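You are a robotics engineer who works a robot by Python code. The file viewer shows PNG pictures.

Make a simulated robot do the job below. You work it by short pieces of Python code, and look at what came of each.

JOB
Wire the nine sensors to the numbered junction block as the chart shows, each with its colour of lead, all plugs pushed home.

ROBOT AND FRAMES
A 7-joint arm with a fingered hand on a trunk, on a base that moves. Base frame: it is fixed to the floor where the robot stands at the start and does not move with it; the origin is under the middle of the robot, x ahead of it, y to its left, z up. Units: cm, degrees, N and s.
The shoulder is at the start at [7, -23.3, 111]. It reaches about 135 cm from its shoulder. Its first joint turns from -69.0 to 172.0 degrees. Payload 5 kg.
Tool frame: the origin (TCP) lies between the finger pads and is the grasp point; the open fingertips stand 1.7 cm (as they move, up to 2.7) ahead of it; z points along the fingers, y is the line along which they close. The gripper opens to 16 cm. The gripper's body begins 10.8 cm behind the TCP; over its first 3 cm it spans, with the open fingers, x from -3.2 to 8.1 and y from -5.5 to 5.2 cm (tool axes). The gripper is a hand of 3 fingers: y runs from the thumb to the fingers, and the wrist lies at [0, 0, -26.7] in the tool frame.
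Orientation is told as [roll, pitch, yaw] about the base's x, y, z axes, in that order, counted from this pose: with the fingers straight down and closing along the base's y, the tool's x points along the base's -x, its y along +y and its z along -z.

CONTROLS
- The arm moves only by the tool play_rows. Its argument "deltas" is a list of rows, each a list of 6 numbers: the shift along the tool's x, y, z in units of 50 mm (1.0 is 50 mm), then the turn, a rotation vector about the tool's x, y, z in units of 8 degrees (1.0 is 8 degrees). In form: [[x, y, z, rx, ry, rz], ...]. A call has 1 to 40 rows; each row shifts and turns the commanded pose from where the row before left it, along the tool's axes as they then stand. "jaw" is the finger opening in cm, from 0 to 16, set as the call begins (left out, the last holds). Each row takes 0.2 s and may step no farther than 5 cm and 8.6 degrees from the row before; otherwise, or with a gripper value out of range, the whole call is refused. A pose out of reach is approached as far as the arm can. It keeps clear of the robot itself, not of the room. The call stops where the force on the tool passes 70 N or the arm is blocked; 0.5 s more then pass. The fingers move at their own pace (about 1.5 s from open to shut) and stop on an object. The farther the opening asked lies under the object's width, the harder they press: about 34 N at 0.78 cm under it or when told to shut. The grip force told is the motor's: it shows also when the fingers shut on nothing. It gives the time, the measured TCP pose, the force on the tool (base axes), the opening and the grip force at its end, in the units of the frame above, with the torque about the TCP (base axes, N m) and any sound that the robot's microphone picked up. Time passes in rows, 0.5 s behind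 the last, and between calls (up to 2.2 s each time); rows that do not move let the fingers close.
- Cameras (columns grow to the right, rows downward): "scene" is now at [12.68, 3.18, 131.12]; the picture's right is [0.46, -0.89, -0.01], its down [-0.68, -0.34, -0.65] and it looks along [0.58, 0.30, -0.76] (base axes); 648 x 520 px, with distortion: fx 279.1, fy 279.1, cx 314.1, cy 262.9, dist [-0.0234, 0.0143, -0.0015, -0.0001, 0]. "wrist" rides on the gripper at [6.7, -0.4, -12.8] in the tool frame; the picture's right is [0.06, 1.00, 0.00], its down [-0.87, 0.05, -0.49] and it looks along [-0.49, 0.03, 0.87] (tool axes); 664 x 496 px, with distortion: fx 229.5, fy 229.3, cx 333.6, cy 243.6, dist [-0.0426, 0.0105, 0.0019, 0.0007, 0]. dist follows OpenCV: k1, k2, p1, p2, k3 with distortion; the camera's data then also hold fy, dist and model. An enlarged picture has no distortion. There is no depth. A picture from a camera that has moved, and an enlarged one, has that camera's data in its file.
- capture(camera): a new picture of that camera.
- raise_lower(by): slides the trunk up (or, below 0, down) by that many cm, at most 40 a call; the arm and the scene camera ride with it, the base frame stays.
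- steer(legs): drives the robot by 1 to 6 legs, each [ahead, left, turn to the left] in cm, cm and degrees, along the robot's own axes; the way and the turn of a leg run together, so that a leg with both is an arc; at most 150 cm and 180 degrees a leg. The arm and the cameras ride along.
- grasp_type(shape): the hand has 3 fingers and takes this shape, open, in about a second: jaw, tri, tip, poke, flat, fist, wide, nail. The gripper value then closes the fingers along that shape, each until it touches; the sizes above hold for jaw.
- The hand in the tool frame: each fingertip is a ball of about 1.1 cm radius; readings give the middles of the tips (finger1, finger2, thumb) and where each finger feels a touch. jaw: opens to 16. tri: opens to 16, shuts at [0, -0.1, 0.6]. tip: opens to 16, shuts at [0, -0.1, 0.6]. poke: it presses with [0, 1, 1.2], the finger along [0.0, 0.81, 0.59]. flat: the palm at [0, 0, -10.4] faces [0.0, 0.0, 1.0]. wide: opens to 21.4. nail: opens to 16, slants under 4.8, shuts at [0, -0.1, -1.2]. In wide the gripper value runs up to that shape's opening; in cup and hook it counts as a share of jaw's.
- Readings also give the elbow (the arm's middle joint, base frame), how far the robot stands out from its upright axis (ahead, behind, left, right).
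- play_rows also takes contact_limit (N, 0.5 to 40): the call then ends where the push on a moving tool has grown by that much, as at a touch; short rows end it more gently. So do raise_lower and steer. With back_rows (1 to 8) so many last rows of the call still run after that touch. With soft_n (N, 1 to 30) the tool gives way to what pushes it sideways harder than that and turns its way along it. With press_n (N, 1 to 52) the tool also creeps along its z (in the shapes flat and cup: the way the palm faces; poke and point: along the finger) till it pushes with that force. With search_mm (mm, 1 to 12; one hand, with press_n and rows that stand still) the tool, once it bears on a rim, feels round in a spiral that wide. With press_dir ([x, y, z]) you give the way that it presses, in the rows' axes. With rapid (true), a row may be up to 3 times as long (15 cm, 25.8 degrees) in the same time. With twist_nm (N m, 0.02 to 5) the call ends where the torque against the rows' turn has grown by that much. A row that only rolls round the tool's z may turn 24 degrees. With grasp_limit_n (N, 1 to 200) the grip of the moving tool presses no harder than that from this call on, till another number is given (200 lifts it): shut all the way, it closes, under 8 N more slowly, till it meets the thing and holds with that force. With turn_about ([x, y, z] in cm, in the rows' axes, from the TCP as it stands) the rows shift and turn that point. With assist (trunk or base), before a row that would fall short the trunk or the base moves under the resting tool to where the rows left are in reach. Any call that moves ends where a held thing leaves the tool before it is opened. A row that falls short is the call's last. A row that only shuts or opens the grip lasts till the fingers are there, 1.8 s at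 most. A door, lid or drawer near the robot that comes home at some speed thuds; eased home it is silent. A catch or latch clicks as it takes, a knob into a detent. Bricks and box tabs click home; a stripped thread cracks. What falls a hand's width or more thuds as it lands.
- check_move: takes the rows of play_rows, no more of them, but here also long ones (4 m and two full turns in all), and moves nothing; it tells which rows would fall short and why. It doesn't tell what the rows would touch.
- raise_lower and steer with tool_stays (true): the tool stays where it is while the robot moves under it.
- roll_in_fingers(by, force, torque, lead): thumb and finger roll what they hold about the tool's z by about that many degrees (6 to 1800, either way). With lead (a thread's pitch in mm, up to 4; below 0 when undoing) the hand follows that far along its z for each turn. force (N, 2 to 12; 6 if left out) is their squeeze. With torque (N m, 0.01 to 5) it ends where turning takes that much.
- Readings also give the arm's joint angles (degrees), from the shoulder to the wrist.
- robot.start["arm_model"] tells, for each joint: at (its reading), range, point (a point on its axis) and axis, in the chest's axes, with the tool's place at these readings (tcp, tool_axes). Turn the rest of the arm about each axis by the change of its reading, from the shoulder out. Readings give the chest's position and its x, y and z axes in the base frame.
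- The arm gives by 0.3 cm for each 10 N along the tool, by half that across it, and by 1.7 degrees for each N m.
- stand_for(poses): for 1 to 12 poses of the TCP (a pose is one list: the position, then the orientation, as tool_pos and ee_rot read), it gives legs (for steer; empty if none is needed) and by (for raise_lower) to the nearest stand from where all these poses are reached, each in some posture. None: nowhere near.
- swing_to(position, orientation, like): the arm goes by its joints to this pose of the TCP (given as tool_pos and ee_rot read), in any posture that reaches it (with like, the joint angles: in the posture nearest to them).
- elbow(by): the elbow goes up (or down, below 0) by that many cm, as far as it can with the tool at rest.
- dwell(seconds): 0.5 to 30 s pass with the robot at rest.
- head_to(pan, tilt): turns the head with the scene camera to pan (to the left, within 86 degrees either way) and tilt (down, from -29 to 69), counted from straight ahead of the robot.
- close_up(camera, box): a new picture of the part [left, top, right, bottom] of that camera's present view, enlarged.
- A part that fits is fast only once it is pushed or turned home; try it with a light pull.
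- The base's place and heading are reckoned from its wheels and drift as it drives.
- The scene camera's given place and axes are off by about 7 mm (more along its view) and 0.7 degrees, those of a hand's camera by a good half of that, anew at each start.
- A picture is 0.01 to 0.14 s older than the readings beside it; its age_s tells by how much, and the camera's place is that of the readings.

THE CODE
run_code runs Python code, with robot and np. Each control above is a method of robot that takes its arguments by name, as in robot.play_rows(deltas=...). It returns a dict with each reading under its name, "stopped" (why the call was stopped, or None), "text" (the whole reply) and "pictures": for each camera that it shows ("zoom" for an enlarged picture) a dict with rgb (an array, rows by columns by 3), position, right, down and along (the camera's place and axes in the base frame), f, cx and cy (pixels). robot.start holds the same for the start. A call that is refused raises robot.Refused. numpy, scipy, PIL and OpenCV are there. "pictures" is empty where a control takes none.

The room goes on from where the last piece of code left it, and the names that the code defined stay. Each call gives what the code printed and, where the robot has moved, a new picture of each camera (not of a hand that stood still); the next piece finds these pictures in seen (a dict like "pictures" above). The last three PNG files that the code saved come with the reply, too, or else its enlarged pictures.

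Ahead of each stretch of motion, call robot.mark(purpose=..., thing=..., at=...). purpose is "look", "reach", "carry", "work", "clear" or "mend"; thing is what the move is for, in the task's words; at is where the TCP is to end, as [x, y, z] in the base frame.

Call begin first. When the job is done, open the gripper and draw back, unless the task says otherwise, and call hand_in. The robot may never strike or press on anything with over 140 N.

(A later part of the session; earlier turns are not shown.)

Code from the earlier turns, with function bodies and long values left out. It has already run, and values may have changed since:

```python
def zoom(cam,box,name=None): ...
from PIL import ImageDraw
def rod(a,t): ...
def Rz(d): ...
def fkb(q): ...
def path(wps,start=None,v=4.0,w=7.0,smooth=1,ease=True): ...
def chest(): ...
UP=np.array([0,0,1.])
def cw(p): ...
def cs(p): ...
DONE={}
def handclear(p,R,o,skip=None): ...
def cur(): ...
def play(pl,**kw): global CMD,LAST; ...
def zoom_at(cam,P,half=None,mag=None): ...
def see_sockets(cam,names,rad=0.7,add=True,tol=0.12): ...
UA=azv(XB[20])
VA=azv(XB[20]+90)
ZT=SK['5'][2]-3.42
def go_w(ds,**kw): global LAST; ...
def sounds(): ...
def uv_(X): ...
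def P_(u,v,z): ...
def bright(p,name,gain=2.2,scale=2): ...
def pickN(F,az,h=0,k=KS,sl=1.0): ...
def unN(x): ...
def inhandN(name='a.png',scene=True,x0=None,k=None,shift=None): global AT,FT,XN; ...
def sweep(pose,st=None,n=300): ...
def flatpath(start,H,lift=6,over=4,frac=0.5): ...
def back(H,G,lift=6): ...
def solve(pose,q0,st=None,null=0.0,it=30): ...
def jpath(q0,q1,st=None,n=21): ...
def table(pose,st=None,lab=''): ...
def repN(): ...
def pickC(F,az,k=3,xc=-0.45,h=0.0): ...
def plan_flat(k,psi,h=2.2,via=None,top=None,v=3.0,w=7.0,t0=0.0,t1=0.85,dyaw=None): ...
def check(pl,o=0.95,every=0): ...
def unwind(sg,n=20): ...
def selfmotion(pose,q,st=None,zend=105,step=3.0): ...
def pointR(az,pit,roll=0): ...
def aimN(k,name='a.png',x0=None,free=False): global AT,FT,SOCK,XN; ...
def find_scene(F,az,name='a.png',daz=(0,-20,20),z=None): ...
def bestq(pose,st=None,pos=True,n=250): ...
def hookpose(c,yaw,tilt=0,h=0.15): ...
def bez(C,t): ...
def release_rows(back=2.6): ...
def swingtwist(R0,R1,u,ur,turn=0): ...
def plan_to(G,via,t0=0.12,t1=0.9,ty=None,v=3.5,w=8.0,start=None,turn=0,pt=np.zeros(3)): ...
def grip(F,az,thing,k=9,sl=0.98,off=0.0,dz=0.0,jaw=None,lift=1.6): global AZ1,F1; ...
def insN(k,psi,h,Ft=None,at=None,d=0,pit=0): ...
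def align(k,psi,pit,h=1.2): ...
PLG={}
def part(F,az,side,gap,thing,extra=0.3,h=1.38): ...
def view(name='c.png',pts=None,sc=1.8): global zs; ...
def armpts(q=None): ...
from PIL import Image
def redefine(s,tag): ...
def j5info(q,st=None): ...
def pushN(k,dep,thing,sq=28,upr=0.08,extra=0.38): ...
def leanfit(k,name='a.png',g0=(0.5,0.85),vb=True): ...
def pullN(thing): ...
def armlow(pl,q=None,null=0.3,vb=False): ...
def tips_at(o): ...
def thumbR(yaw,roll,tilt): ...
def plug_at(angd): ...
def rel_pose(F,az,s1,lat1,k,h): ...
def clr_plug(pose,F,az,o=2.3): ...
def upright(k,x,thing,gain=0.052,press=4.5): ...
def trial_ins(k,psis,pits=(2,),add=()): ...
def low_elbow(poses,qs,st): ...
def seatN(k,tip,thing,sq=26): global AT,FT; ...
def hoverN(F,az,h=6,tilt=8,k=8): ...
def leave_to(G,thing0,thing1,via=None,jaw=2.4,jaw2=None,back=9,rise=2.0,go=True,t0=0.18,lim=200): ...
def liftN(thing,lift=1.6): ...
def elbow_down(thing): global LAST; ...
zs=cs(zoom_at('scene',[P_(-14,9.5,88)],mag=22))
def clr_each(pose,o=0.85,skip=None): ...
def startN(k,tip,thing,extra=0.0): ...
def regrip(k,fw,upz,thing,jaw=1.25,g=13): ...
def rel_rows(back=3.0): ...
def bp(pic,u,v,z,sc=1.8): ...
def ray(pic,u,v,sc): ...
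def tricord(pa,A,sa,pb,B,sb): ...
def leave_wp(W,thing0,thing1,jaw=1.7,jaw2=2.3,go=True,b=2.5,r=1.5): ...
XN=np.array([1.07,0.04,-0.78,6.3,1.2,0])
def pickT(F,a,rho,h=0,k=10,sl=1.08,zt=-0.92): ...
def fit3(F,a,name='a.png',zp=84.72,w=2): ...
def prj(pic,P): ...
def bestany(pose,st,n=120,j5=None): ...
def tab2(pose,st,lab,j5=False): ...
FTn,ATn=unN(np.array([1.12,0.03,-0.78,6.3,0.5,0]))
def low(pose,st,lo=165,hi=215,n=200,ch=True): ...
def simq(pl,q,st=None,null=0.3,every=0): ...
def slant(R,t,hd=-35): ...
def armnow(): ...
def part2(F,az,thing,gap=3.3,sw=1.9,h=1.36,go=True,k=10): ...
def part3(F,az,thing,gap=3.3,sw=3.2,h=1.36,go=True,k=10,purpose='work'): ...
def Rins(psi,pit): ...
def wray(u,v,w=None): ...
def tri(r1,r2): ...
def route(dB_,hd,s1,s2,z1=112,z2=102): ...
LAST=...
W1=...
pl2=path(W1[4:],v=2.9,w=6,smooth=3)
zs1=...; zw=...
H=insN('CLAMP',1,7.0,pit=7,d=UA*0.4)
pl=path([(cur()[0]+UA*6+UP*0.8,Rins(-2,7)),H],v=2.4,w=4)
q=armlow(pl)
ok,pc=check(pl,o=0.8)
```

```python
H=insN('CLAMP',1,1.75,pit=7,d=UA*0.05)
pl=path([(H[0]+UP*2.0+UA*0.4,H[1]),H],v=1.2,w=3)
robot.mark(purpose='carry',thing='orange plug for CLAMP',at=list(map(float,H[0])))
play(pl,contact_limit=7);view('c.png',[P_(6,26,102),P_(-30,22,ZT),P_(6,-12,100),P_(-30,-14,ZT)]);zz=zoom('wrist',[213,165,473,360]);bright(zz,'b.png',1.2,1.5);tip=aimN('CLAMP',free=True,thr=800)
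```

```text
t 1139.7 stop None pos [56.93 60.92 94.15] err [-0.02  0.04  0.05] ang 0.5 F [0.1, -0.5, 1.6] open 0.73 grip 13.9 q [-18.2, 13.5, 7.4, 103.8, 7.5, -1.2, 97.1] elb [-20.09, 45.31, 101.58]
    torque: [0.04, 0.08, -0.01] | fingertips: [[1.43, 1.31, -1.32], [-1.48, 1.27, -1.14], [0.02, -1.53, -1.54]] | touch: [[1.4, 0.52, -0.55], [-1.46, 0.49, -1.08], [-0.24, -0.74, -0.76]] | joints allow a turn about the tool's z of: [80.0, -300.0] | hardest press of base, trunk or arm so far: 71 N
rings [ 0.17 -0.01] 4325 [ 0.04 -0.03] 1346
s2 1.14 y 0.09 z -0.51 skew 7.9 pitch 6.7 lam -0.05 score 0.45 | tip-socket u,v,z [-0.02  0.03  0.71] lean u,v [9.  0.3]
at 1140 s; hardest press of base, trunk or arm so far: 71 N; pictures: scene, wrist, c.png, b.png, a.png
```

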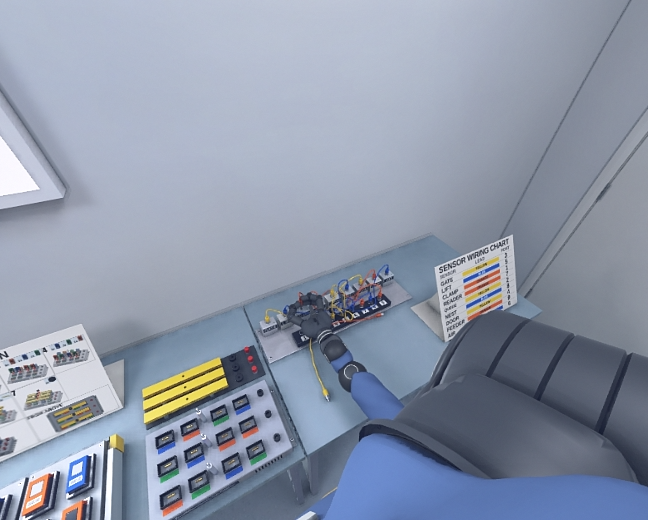

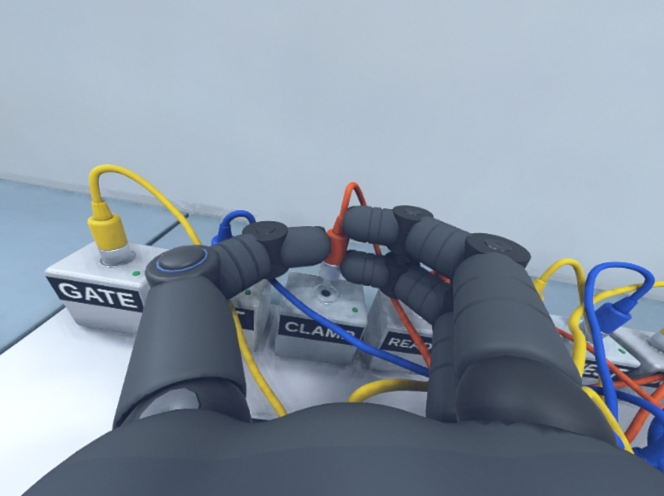

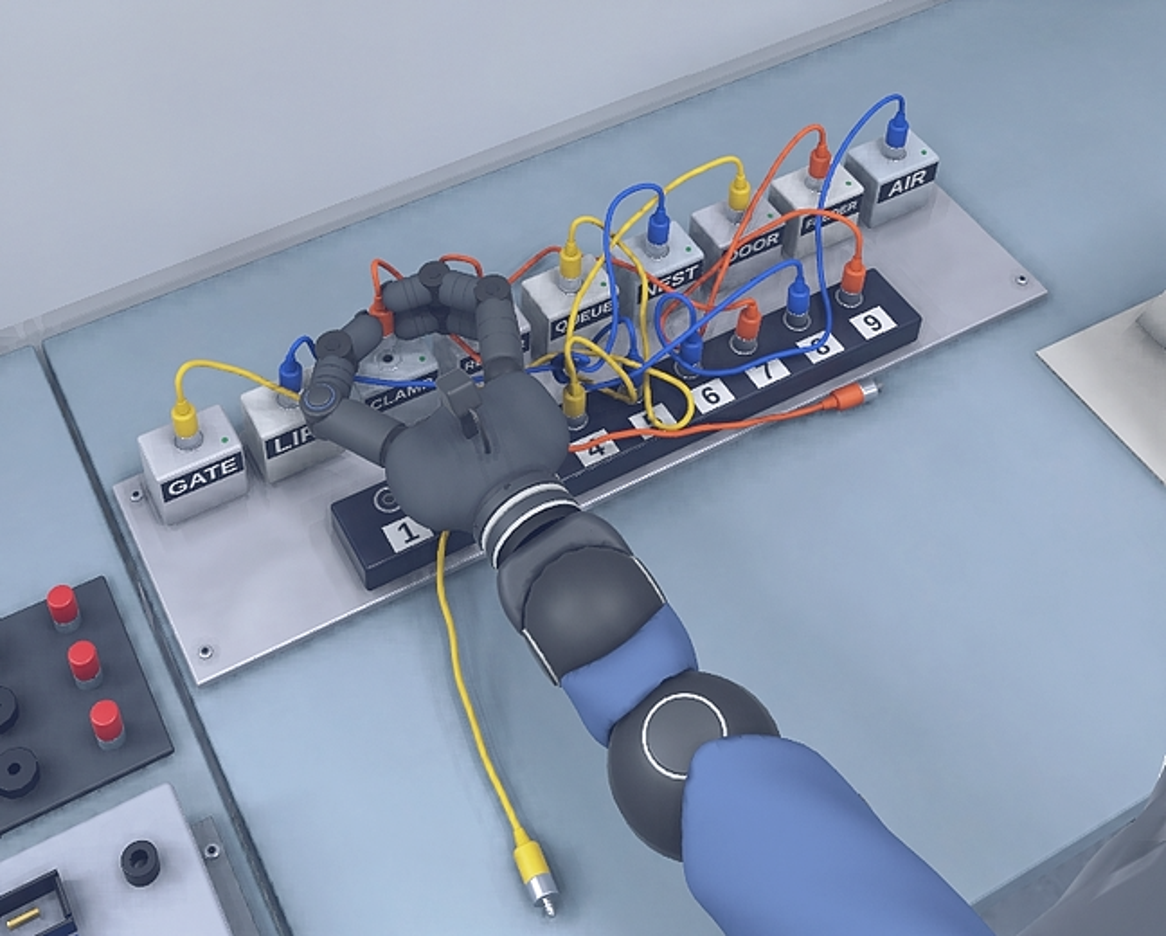

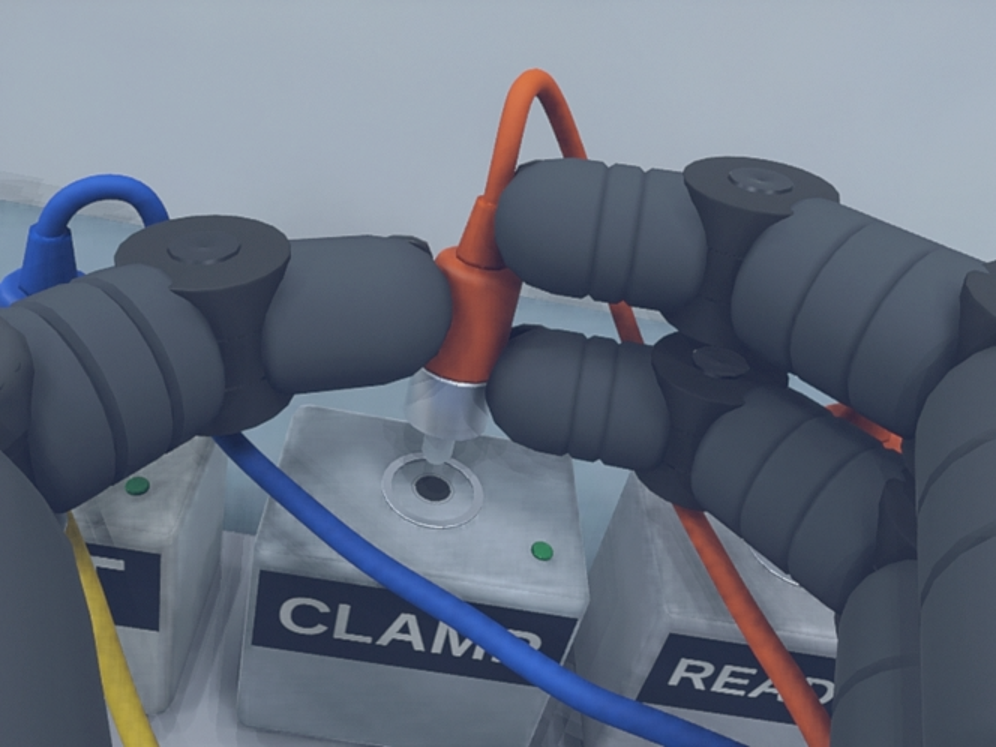

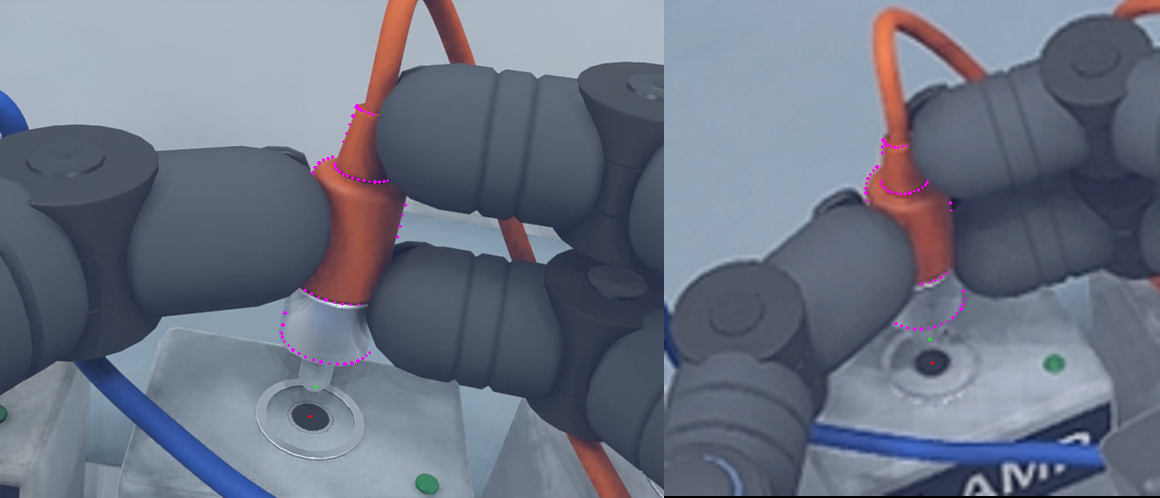

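```python
XN=np.array([1.1,0.08,-0.6,8.0,5.8,0]);FT,AT=unN(XN);p,R=cur();tip=p+R@(FT+AT*0.95)-SOCK;print(tip@UA,tip@VA,tip[2])
H=align('CLAMP',1,4.5,h=1.35);print(clr_each(align('CLAMP',1,4.5,h=0.05)),handclear(*align('CLAMP',1,4.5,h=0.05),0.8),j5info(solve(align('CLAMP',1,4.5,h=0.0),LAST['joint angles'])[0]))
play(path([H],w=2),contact_limit=6);tip=aimN('CLAMP',free=True,thr=500);COL='o';thing='orange plug into CLAMP'
if np.hypot(tip[0],tip[1])<0.4 and 0.15<tip[2]<0.8: r=seatN('CLAMP',tip,thing,sq=24);print(r,DONE)
```

```text
-0.04412115075909351 0.03954370643953842 0.7627468745958055
{'READER': [0.86, 0.92, 1.77], '2': [1.0, 0.53, 0.72], 'LIFT': [0.92, 0.91, 1.82]} {'table': 2.97, 'wall': 16.88, 'sens': 0.33, 'block': 0.94, 'chart': 36.98, 'plugs': 0.53} (array([21.1, 55.8, 92.6]), 16, array([30.4, 57. , 91.9]), 75)
t 1141.2 stop None pos [56.74 60.96 93.87] err [-0.03  0.1   0.03] ang 0.1 F [0.4, 0.0, 2.0] open 0.73 grip 13.7 q [-18.1, 13.3, 6.6, 101.8, 9.1, 4.3, 97.1] elb [-19.73, 45.83, 101.3]
    torque: [0.02, 0.08, -0.05] | fingertips: [[1.43, 1.31, -1.32], [-1.48, 1.27, -1.14], [0.02, -1.53, -1.54]] | touch: [[1.41, 0.57, -0.54], [-1.38, 0.55, -0.98], [-0.32, -0.74, -0.77]] | joints allow a turn about the tool's z of: [80.0, -300.0] | hardest press of base, trunk or arm so far: 71 N
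rings [0.12 0.01] 4298 [-0.02 -0.01] 952
s2 1.13 y 0.09 z -0.53 skew 7.8 pitch 6.6 lam -0.07 score 0.43 | tip-socket u,v,z [0.06 0.06 0.38] lean u,v [5.3 0.3]
started: depth 0.46 [1.41, 0.06, 7.64] None [[1.17, 0.44, -0.38], [-1.35, 0.61, -1.0], [-0.44, -0.64, -0.68]] ['hardest press of base, trunk or arm so far: 71 N']
ring [0.05 0.03 0.04] 2362 in hand [ 1.01  0.04 -0.57  7.08  7.94  0.  ]
lean 6.5 1.0 gap 0.59
moved [-0.42 -0.14 -0.02] [0.7, 1.8, 3.8] 0.37 ['hardest press of base, trunk or arm so far: 71 N'] [[1.11, 0.48, -0.38], [-1.29, 0.46, -0.62], [-0.38, -0.68, -0.58]]
score 0.335 lean away 1.9 left 0.7 gap 0.57 dl -0.01
score 0.335 lean away 1.8 left 0.7 gap 0.57 dl -0.01
score 0.334 lean away 2.6 left 0.5 gap 0.55 dl -0.00
ring [-0.05 -0.02  0.04] 2411 in hand [ 1.04  0.02 -0.48  7.35  3.21  0.  ]
pushed: depth 0.82 [1.64, 2.62, 12.67] None ['hardest press of base, trunk or arm so far: 71 N'] [[1.08, 0.38, -0.4], [-1.36, 0.49, -0.46], [-0.36, -0.72, -0.43]]
False {'READER': 'o', '7': 'o', 'QUEUE': 'y', '2': 'y', '6': 'b', 'FEEDER': 'o', 'AIR': 'b', 'LIFT': 'b', '5': 'b', 'DOOR': 'y', 'NEST': 'b', '8': 'b', '4': 'y', '9': 'o', 'GATE': 'y'}
at 1146 s; hardest press of base, trunk or arm so far: 71 N; pictures: scene, wrist, a.png, b.png
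```

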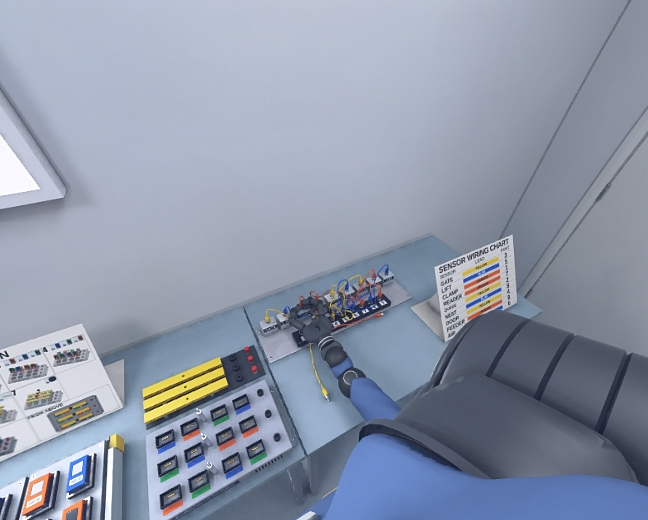

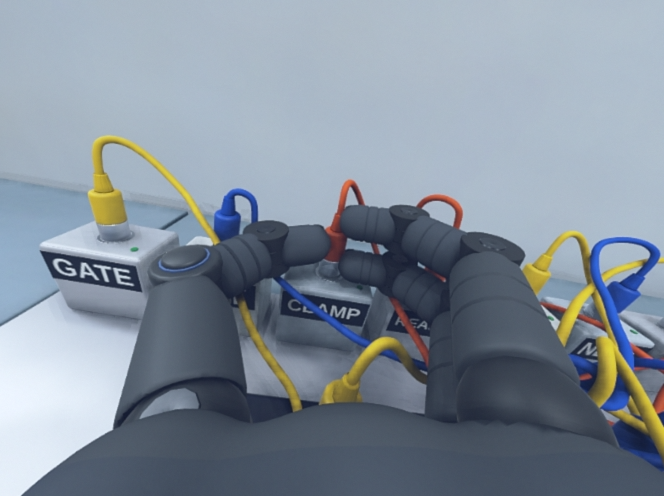

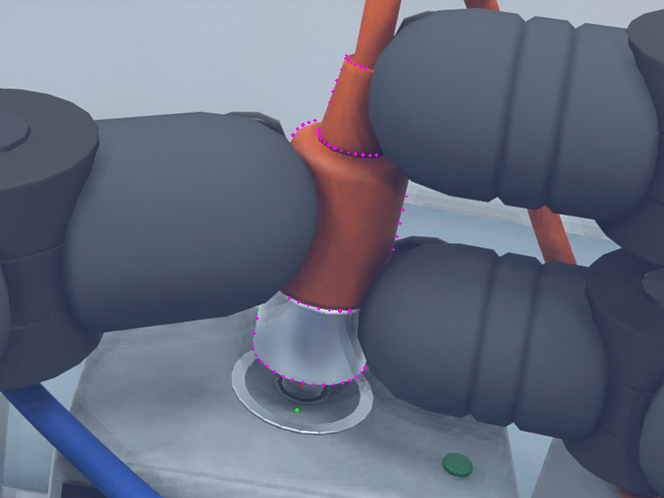

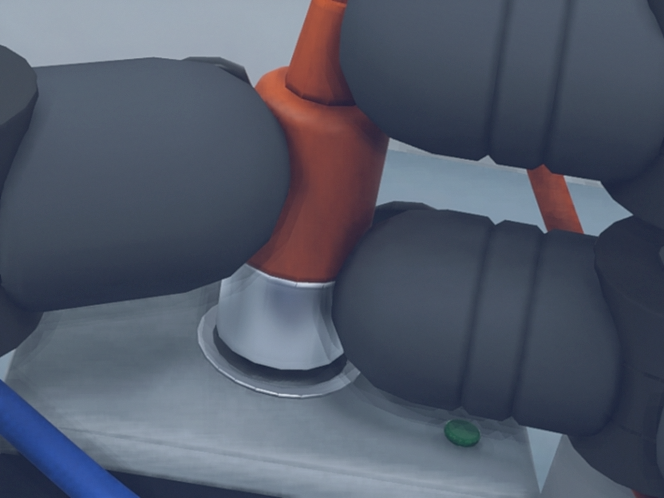

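```python
print(LAST['torque'],LAST['opening'],handclear(*cur(),0.6),clr_each(cur(),0.6))
z0=cur()[0][2];go_w([-UP*0.1,-UP*0.1,-UP*0.05,0*UP,0*UP],contact_limit=10);sn=sounds();print(LAST.get('mean force',LAST['ft_force']),LAST['torque'],cur()[0][2]-z0,LAST['stopped'],sn,LAST['touch'])
zz=zoom('wrist',[283,215,393,298]);bright(zz,'b.png',1.2,1.0)
if any('snap' in s_ for s_ in sn):
    f=pullN(thing);zz=zoom('wrist',[283,215,393,298]);bright(zz,'c.png',1.2,1.0)
    if f<-1.8: DONE['CLAMP']='o'
```

```text
[0.11, 0.09, 0.0] 0.23 {'table': 2.88, 'wall': 17.45, 'sens': 0.33, 'block': 0.91, 'chart': 37.02, 'plugs': 1.05} {'READER': [1.25, 1.31, 2.17], '2': [1.46, 1.05, 1.28], 'LIFT': [1.22, 1.17, 2.04]}
[1.42, 2.24, 14.76] [0.04, 0.16, -0.02] -0.14804491494516014 None ['heard: snap', 'hardest press of base, trunk or arm so far: 71 N'] [[0.97, 0.41, -0.46], [-1.3, 0.49, -0.47], [-0.42, -0.71, -0.39]]
pull [1.34, 1.55, -2.21] rose 0.00 None ['hardest press of base, trunk or arm so far: 71 N']
at 1149 s; hardest press of base, trunk or arm so far: 71 N; pictures: scene, wrist, b.png, c.png
```

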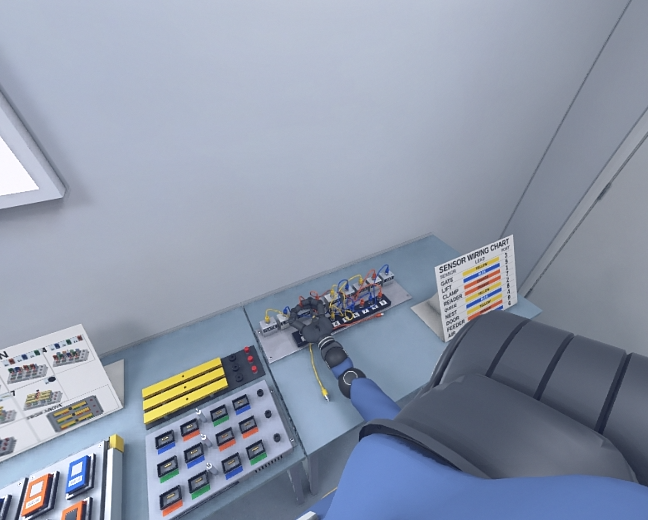

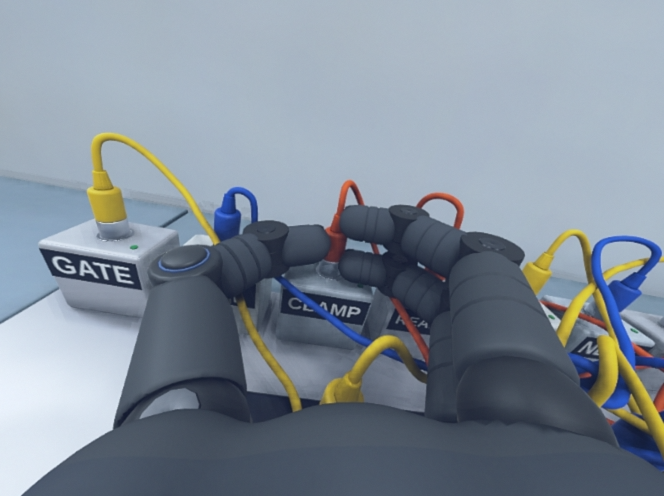

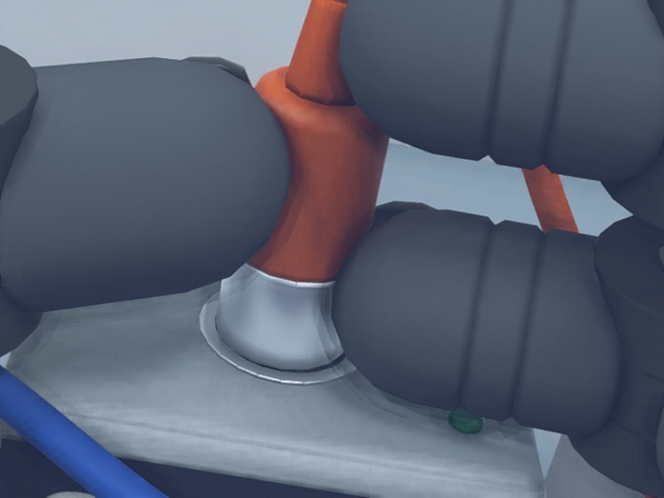

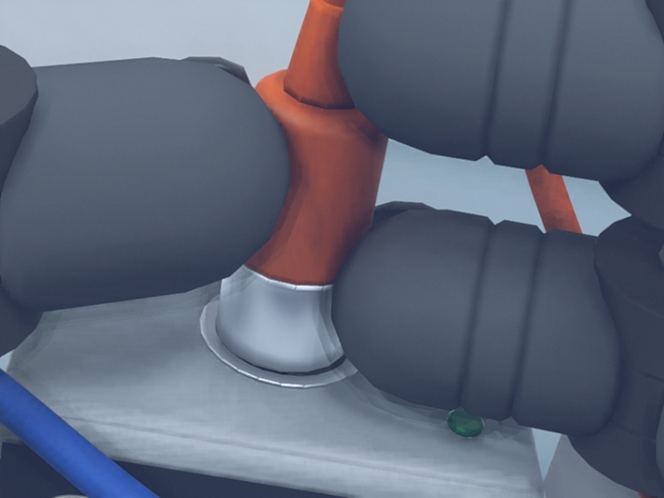

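```python
print(DONE)
q3_=[-25,5,-20,110,10,-5,90]
for psi in (-42,-46,-50,-54,-58):
  for pit in (4,6,8):
    H=insN('3',psi,0.05,FTn,ATn,pit=pit);q,e=solve(H,q3_,null=0.3);ji=j5info(q);hc=handclear(*H,0.8);print(psi,pit,clr_each(H),hc['block'],hc['sens'],hc['table'],'j5',np.round(uv_(ji[0]),1),ji[0][2],ji[1],'j6',np.round(uv_(ji[2]),1),ji[2][2],q.round(0),round(e,1))
COL='y';Fyb,azyb,pz=find_scene(*PLG['yR2'],name='b.png',daz=(0,));PLG['yR2']=(Fyb,azyb)
G=hoverN(Fyb,azyb,h=5,tilt=5,k=10);RELUP=True
leave_to(G,'orange plug in CLAMP','yellow plug for port 3',via=[P_(-24,17,103),G[0]+UP*7],jaw=2.0,jaw2=2.3,back=8,rise=4,go=False)
simq(path([pickN(Fyb,azyb,k=10)],start=G,v=1),solve(G,[-10,10,5,125,0,-105,80],null=0.3)[0])
```

```text
{'READER': 'o', '7': 'o', 'QUEUE': 'y', '2': 'y', '6': 'b', 'FEEDER': 'o', 'AIR': 'b', 'LIFT': 'b', '5': 'b', 'DOOR': 'y', 'NEST': 'b', '8': 'b', '4': 'y', '9': 'o', 'GATE': 'y', 'CLAMP': 'o'}
-42 4 {'2': [-0.08, -0.2, 0.82]} 0.2 2.75 2.49 j5 [-34.5  32.4] 92.0 4 j6 [-27.6  26.1] 91.5 [-13.  -1.  -1.  99.  55.  -0.  87.] 0.0
-42 6 {'2': [0.01, -0.14, 0.82]} 0.32 2.67 3.21 j5 [-34.4  32.3] 92.8 3 j6 [-27.4  26. ] 92.4 [-13.  -1.  -1. 100.  55.  -3.  86.] 0.0
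-42 8 {'2': [0.09, -0.08, 0.84]} 0.33 2.59 3.62 j5 [-34.3  32.1] 93.5 2 j6 [-27.3  25.9] 93.3 [-13.  -0.  -1. 101.  55.  -6.  85.] 0.0
-46 4 {'2': [0.22, 0.11, 1.06]} -0.27 2.49 2.49 j5 [-32.8  34.1] 92.2 4 j6 [-26.3  27.4] 91.5 [-11.  -3.  -0.  97.  58.   1.  85.] 0.0
-46 6 {'2': [0.3, 0.17, 1.07]} 0.06 2.42 3.21 j5 [-32.7  34. ] 92.9 3 j6 [-26.2  27.3] 92.4 [-11.  -2.  -0.  98.  58.  -2.  85.] 0.0
-46 8 {'2': [0.39, 0.23, 1.1]} 0.33 2.34 3.62 j5 [-32.5  33.9] 93.7 3 j6 [-26.   27.2] 93.3 [-11.  -2.  -0.  99.  58.  -5.  84.] 0.0
-50 4 {'2': [0.52, 0.42, 1.32]} -0.56 2.24 2.49 j5 [-31.   35.8] 92.4 5 j6 [-24.9  28.6] 91.5 [-9. -5.  1. 95. 61.  2. 84.] 0.0
-50 6 {'2': [0.6, 0.48, 1.34]} -0.16 2.17 3.21 j5 [-30.9  35.6] 93.1 5 j6 [-24.9  28.4] 92.4 [-9. -4.  1. 97. 61. -1. 84.] 0.0
-50 8 {'2': [0.69, 0.54, 1.37]} 0.24 2.11 3.62 j5 [-30.7  35.5] 93.9 4 j6 [-24.7  28.3] 93.3 [-9. -4.  1. 98. 61. -3. 83.] 0.0
-54 4 {'2': [0.83, 0.73, 1.59]} -0.6 1.94 2.49 j5 [-29.1  37.3] 92.6 7 j6 [-23.6  29.7] 91.5 [-6. -7.  2. 94. 64.  3. 84.] 0.0
-54 6 {'2': [0.91, 0.79, 1.61]} -0.19 1.88 3.21 j5 [-28.9  37.1] 93.4 6 j6 [-23.4  29.6] 92.4 [-6. -6.  2. 95. 64.  1. 83.] 0.0
-54 8 {'2': [0.99, 0.86, 1.65]} 0.22 1.81 3.62 j5 [-28.8  37. ] 94.2 6 j6 [-23.3  29.3] 93.3 [-6. -6.  2. 96. 64. -2. 82.] 0.0
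-58 4 {'2': [1.14, 1.04, 1.86]} -0.6 1.41 2.49 j5 [-27.   38.6] 92.9 9 j6 [-22.1  30.7] 91.5 [-4. -9.  4. 92. 66.  5. 83.] 0.0
-58 6 {'2': [1.21, 1.1, 1.89]} -0.19 1.35 3.21 j5 [-26.9  38.5] 93.7 8 j6 [-22.   30.6] 92.4 [-4. -9.  4. 93. 66.  3. 82.] 0.0
-58 8 {'2': [1.3, 1.17, 1.93]} 0.22 1.29 3.62 j5 [-26.8  38.2] 94.5 8 j6 [-21.9  30.4] 93.3 [-4. -8.  4. 94. 66.  0. 81.] 0.0
plug [22.02 63.33 84.75] az -175.4 score 0.28 uv [-33.4  20.8]
j5 low 92.6 margin 0(j7) chart 30.9 err 40.5 q [ 18.  61. -49. 130. -84. -45. 172.] elbow [ 15.  21. 127.]
21 rows {'table': 2.9, 'wall': 17.2, 'sens': 0.29, 'block': 0.85, 'chart': 35.85, 'plugs': 0.56} | would fall short: row 17, 18, 19, 20, 21 (row 17: joint 4, 7 at its end (1 is at the shoulder); short by 1.5 cm and 5.0 degrees; another posture of the arm reaches the last pose; with assist the robot looks for a place from which the rows are in reach)
after release {'table': 4.99, 'wall': 20.48, 'sens': 3.52, 'block': 4.19, 'chart': 35.73, 'plugs': 2.74}
margin 9(j6) chart 49.2 err 0.0 q [ -20.    3.    7.  125.   21. -106.   70.] sw 168
at 1149 s; hardest press of base, trunk or arm so far: 71 N; pictures: scene, wrist, b.png
```

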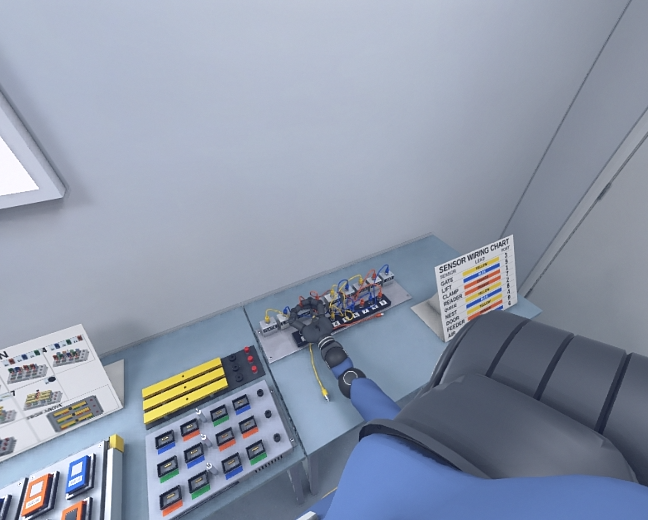

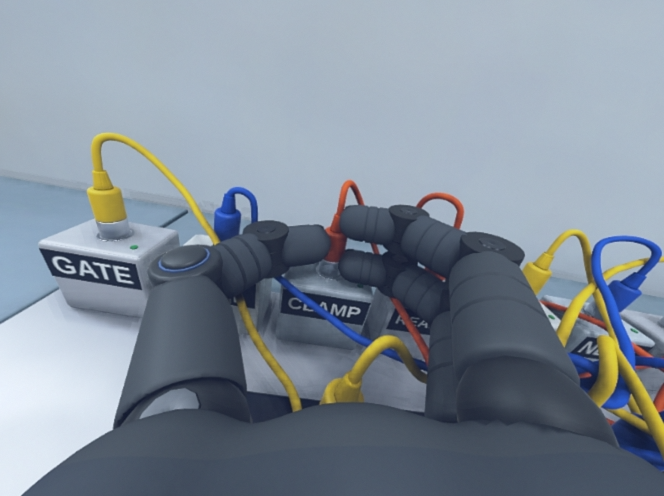

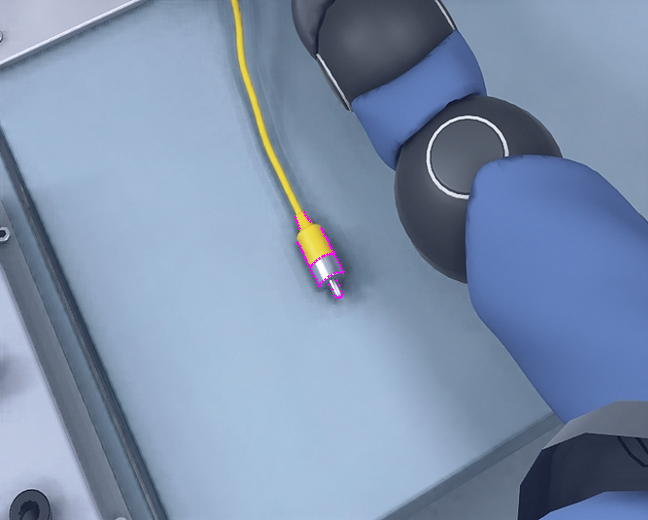

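```python
q=LAST['joint angles'];cp,ca=chest();p_,R_,pts,axs=fkb(np.array(q,float)[None]);pts=pts[0]@ca.T+cp;axs=axs[0]@ca.T;print(pts[4],axs[4])
zc_=cs(zoom_at('scene',[P_(-15,44,84),P_(-48,44,84),P_(-15,2,97),P_(-48,4,97)]))
I=Image.fromarray(np.clip(zc_['rgb']*1.25,0,255).astype('uint8')).resize((648*2,520*2),Image.LANCZOS);D=ImageDraw.Draw(I)
c,z=prj(zc_,pts[4]);c*=2
for r_,col in ((4.5,'lime'),(5.5,'red')): rp=2*zc_['f']*r_/z;D.ellipse([c[0]-rp,c[1]-rp,c[0]+rp,c[1]+rp],outline=col)
for t in (-6,-5,-4,-3,3,4,5,6): c2=2*prj(zc_,pts[4]+axs[4]*t)[0];D.ellipse([c2[0]-2,c2[1]-2,c2[0]+2,c2[1]+2],fill='yellow')
for u in range(-44,-18,4):
    for v,z_,col in ((36.4,88.5,'magenta'),(39.3,90.1,'cyan')): c2=2*prj(zc_,P_(u,v,z_))[0];D.ellipse([c2[0]-2,c2[1]-2,c2[0]+2,c2[1]+2],fill=col);D.text((c2[0]+4,c2[1]),str(u),fill=col)
I.save('b.png')
H=insN('3',-49,0.05,FTn,ATn,pit=8)
for u,v,hd in ((-78,46,19.8),(-90,46,19.8),(-100,46,19.8),(-112,43,19.8),(-90,30,19.8),(-100,30,19.8),(-90,60,19.8),(-100,60,19.8)):
    b=P_(u,v,0);sw,m,cl,qq,pts=sweep(H,(b[0],b[1],hd,43.5),n=500);out=[]
    for s0 in range(140,230,15):
        s_=(sw>=s0)&(sw<s0+15)&(qq[:,6]>0)
        if s_.any(): i=np.where(s_)[0][m[s_].argmax()];out.append('%d:m%d v%.1f z%.1f'%(sw[i],m[i],uv_(pts[i,4])[1],pts[i,4,2]))
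    print(u,v,' | '.join(out))
```

```text
[20.53 55.95 92.99] [-0.04 -0.27 -0.96]
-78 46 169:m9 v35.0 z92.6 | 182:m20 v35.1 z93.6 | 187:m18 v35.1 z93.9 | 202:m8 v35.0 z94.9 | 215:m0 v34.8 z95.5
-90 46 152:m4 v34.4 z90.9 | 168:m14 v34.9 z92.4 | 178:m21 v35.1 z93.3 | 185:m19 v35.1 z93.9 | 200:m10 v35.0 z94.9 | 215:m1 v34.6 z95.7
-100 46 153:m10 v34.3 z91.0 | 169:m18 v34.9 z92.6 | 179:m23 v35.1 z93.6 | 185:m20 v35.1 z94.1 | 200:m12 v34.9 z95.3 | 216:m4 v34.4 z96.2
-112 43 154:m15 v34.1 z91.5 | 168:m19 v34.8 z92.9 | 178:m23 v35.0 z94.1 | 185:m21 v35.0 z94.8 | 200:m15 v34.7 z96.3 | 216:m9 v33.9 z97.3
-90 30 184:m8 v35.1 z93.8 | 191:m13 v35.1 z94.5 | 200:m9 v34.9 z95.4 | 215:m0 v34.4 z96.5
-100 30 168:m4 v34.8 z92.3 | 184:m13 v35.1 z94.1 | 187:m15 v35.1 z94.4 | 200:m9 v34.8 z95.7 | 215:m1 v34.2 z97.0
-90 60 154:m22 v34.6 z91.7 | 166:m30 v34.9 z92.6 | 175:m25 v35.1 z93.2 | 185:m19 v35.1 z93.8 | 201:m11 v35.0 z94.6 | 216:m4 v34.9 z95.0
-100 60 154:m24 v34.5 z91.7 | 167:m31 v34.9 z92.8 | 170:m30 v35.0 z93.0 | 190:m20 v35.1 z94.4 | 200:m15 v34.9 z95.0 | 215:m9 v34.7 z95.5
at 1149 s; hardest press of base, trunk or arm so far: 71 N; pictures: b.png
```

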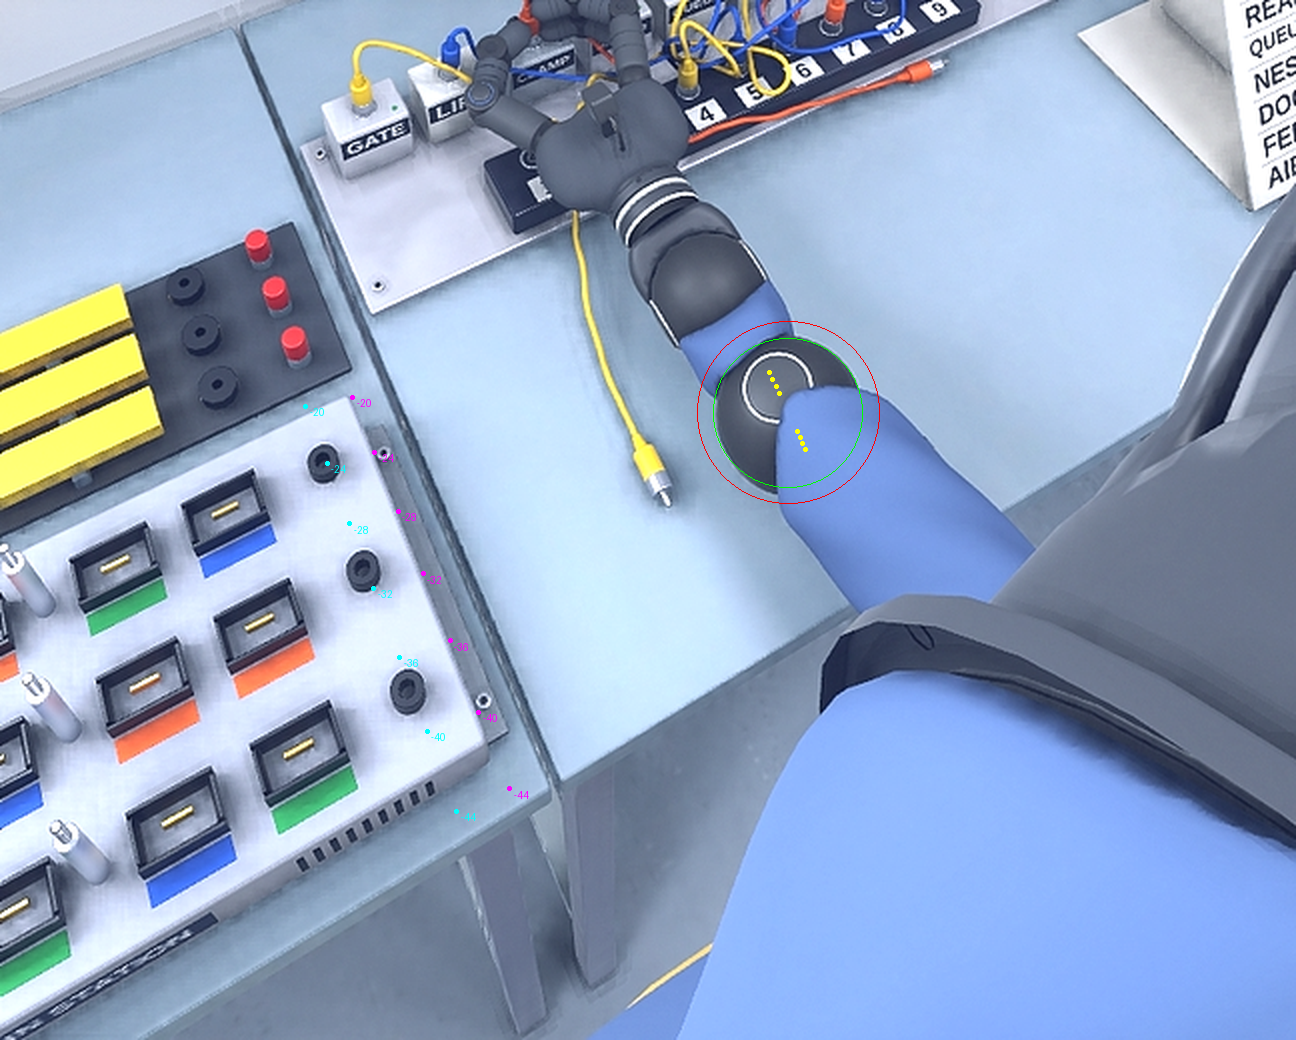

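```python
RELUP=True;rl,zb=rel_rows();pU=(rl[-1][0]-zb*2+UP*4.2,rod(VA,np.radians(8))@rl[-1][1]);pl=path([pU],start=rl[-1],v=2.0)
ok,pc=check(rl+pl[1:],o=2.0)
if ok:
    robot.mark(purpose='clear',thing='orange plug in CLAMP',at=list(map(float,pU[0])))
    play(rl+pl[1:],jaw=2.0,grasp_limit_n=200,contact_limit=12)
    view('c.png',[P_(6,30,102),P_(-30,26,ZT),P_(6,-12,100),P_(-30,-14,ZT)])
```

```text
9 rows {'table': 2.9, 'wall': 17.2, 'sens': 0.29, 'block': 0.85, 'chart': 36.74, 'plugs': 0.56} | every row is in reach
t 1153.6 stop None pos [51.03 60.06 99.87] err [-0.11  0.01  0.34] ang 0.7 F [0.1, -0.4, -0.3] open 2.04 grip 0.0 q [-25.3, 14.5, 8.8, 116.6, 7.4, -11.3, 98.3] elb [-25.45, 42.13, 103.33]
    torque: [0.01, -0.01, 0.0] | fingertips: [[1.43, 2.1, -1.09], [-1.51, 2.02, -1.25], [0.02, -2.19, -1.22]] | joints allow a turn about the tool's z of: [80.0, -290.0] | hardest press of base, trunk or arm so far: 71 N
at 1154 s; hardest press of base, trunk or arm so far: 71 N; pictures: scene, wrist, c.png
```

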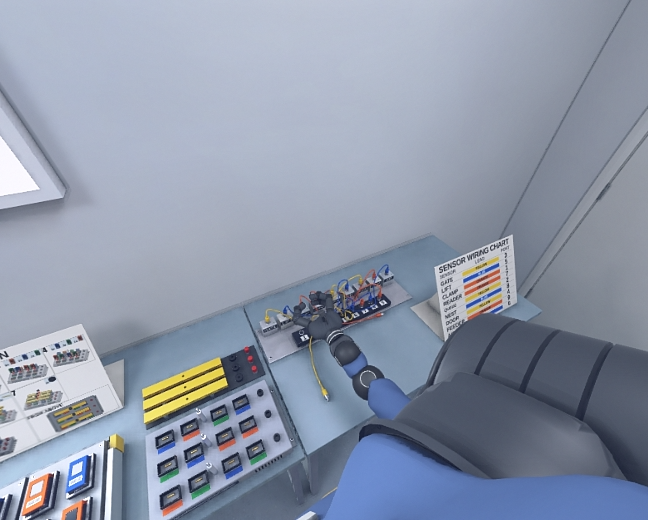

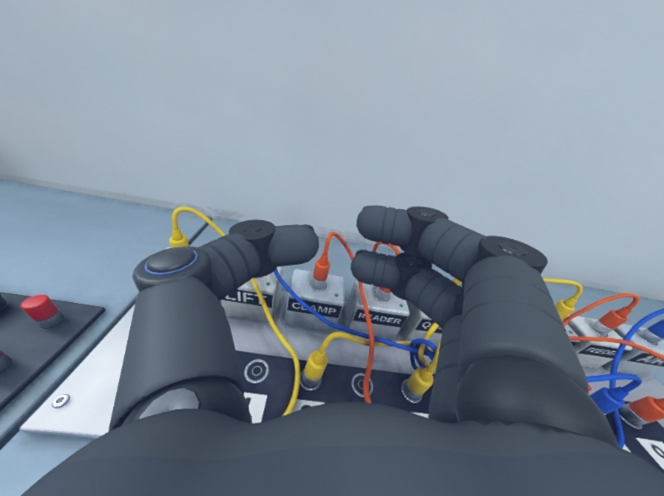

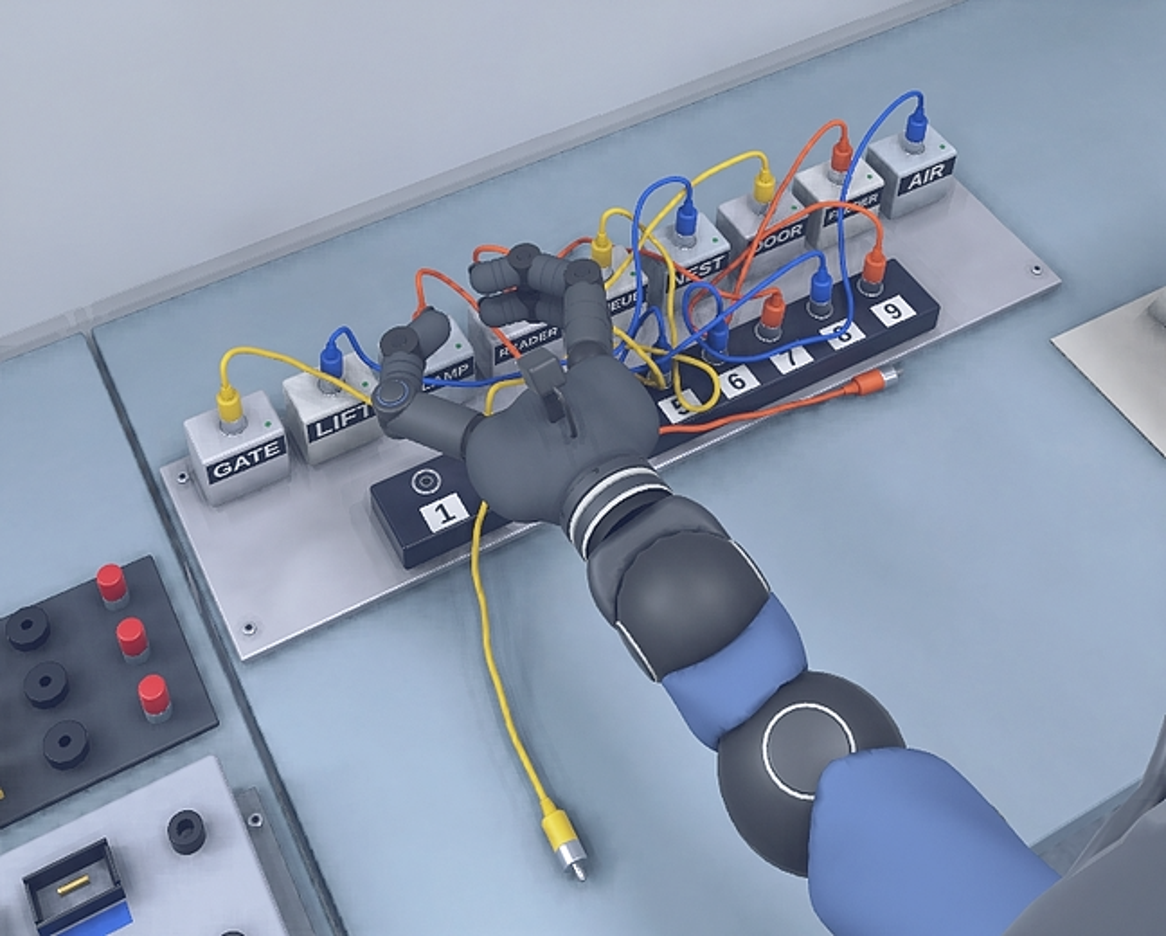

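```python
P3_w=cw(zoom('wrist',[240,260,480,440]));bright(P3_w,'b.png',1.2,1.5)
bnow=np.array(LAST['robot x, y, heading'][:2]);b2=np.array([-56.0,78.0]);dB=np.r_[b2-bnow,0];ST2=(b2[0],b2[1],19.8,43.5);p,R=cur()
G=hoverN(Fyb,azyb,h=5,tilt=5,k=10)
for psi,pt_ in ((0,45),(-15,40),(-30,45),(15,45)):
    pl=path([(P_(-33,17,98),Rins(psi,pt_)),(G[0]+UP*3,G[1]),G],start=(p+dB,R),v=3.5,w=7.5);print(psi,pt_,len(pl),end=' ');q=simq(pl,LAST['joint angles'],ST2)
# tool stays
q=np.array(LAST['joint angles'])
for s_ in np.linspace(0,1,12): b=bnow+dB[:2]*s_;q,e=solve((p,R),q,(b[0],b[1],19.8,43.5),null=0.3,it=9)
print(q.round(0));pl=plan_to(G,[P_(-24,17,103),G[0]+UP*7],t0=0.05,t1=0.98,v=3.5,w=7.5);simq(pl,q,ST2)
```

```text
0 45 14 margin 4(j6) chart 45.2 err 0.0 q [  16.   -8.   33.  100.  -44. -109.  105.] sw 198
-15 40 15 margin 7(j6) chart 45.2 err 0.0 q [   9.    8.    6.  101.   22. -107.   67.] sw 171
-30 45 17 margin 0(j5) chart 45.1 err 18.2 q [ 64. -23.  90.  97.  77. -28. -59.] sw 261
15 45 15 margin 0(j5) chart 45.2 err 27.6 q [ 28.  40. -27.  93. -84. -49. 172.] sw 127
[  6.  18.   4.  87.   3. -12. 100.]
margin 6(j6) chart 42.0 err 0.0 q [  16.   -8.   34.  100.  -45. -109.  106.] sw 199
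at 1154 s; hardest press of base, trunk or arm so far: 71 N; pictures: b.png
```

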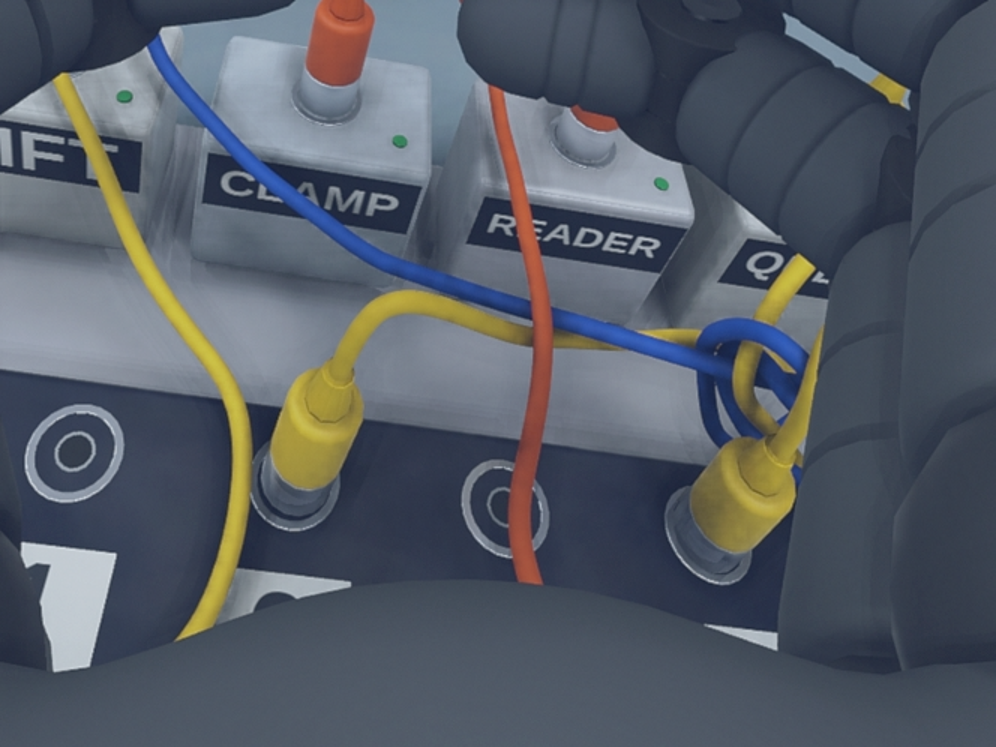

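```python
leg=Rz(-19.8)@dB;robot.mark(purpose='reach',thing='yellow plug for port 3',at=list(map(float,p+dB)))
LAST=robot.steer(legs=[[float(leg[0]),float(leg[1]),0]]);print(LAST['text']);EP=9
view('c.png',[P_(6,30,102),P_(-36,26,ZT),P_(6,-22,100),P_(-36,-20,ZT)])
pic=see_sockets('scene',['1'],rad=1.0,add=False)
```

```text
time: 1155.8
tool_pos: [20.24, 55.53, 99.56]
ee_rot: [50.3, 79.9, -120.9]
ft_force: [0.2, 0.3, 0.3]
torque: [-0.02, -0.05, 0.04]
opening: 2.04
grip_force: 0.0
shape: nail
fingertips: [[1.43, 2.1, -1.09], [-1.51, 2.02, -1.25], [0.02, -2.19, -1.22]]
joint angles: [-25.2, 14.5, 8.8, 116.6, 7.3, -11.5, 98.4]
elbow: [-56.08, 38.18, 103.74]
trunk travel left (down, up): [-93.4, 0.6]
robot x, y, heading: [-56.78, 77.93, 19.8]
stands out: [66.2, 28.0, 28.0, 54.4]
chest position: [-56.43, 77.38, 154.34]
chest axes: [[0.9419, 0.3359, -0.0024], [-0.3359, 0.9419, 0.004], [0.0036, -0.003, 1.0]]
head pan, tilt: [-40.6, 41.1]
hardest press of base, trunk or arm so far: 71 N
scene [('1', [-0.28, -0.12], 5330)] kept 1
at 1156 s; hardest press of base, trunk or arm so far: 71 N; pictures: scene, wrist, c.png
```

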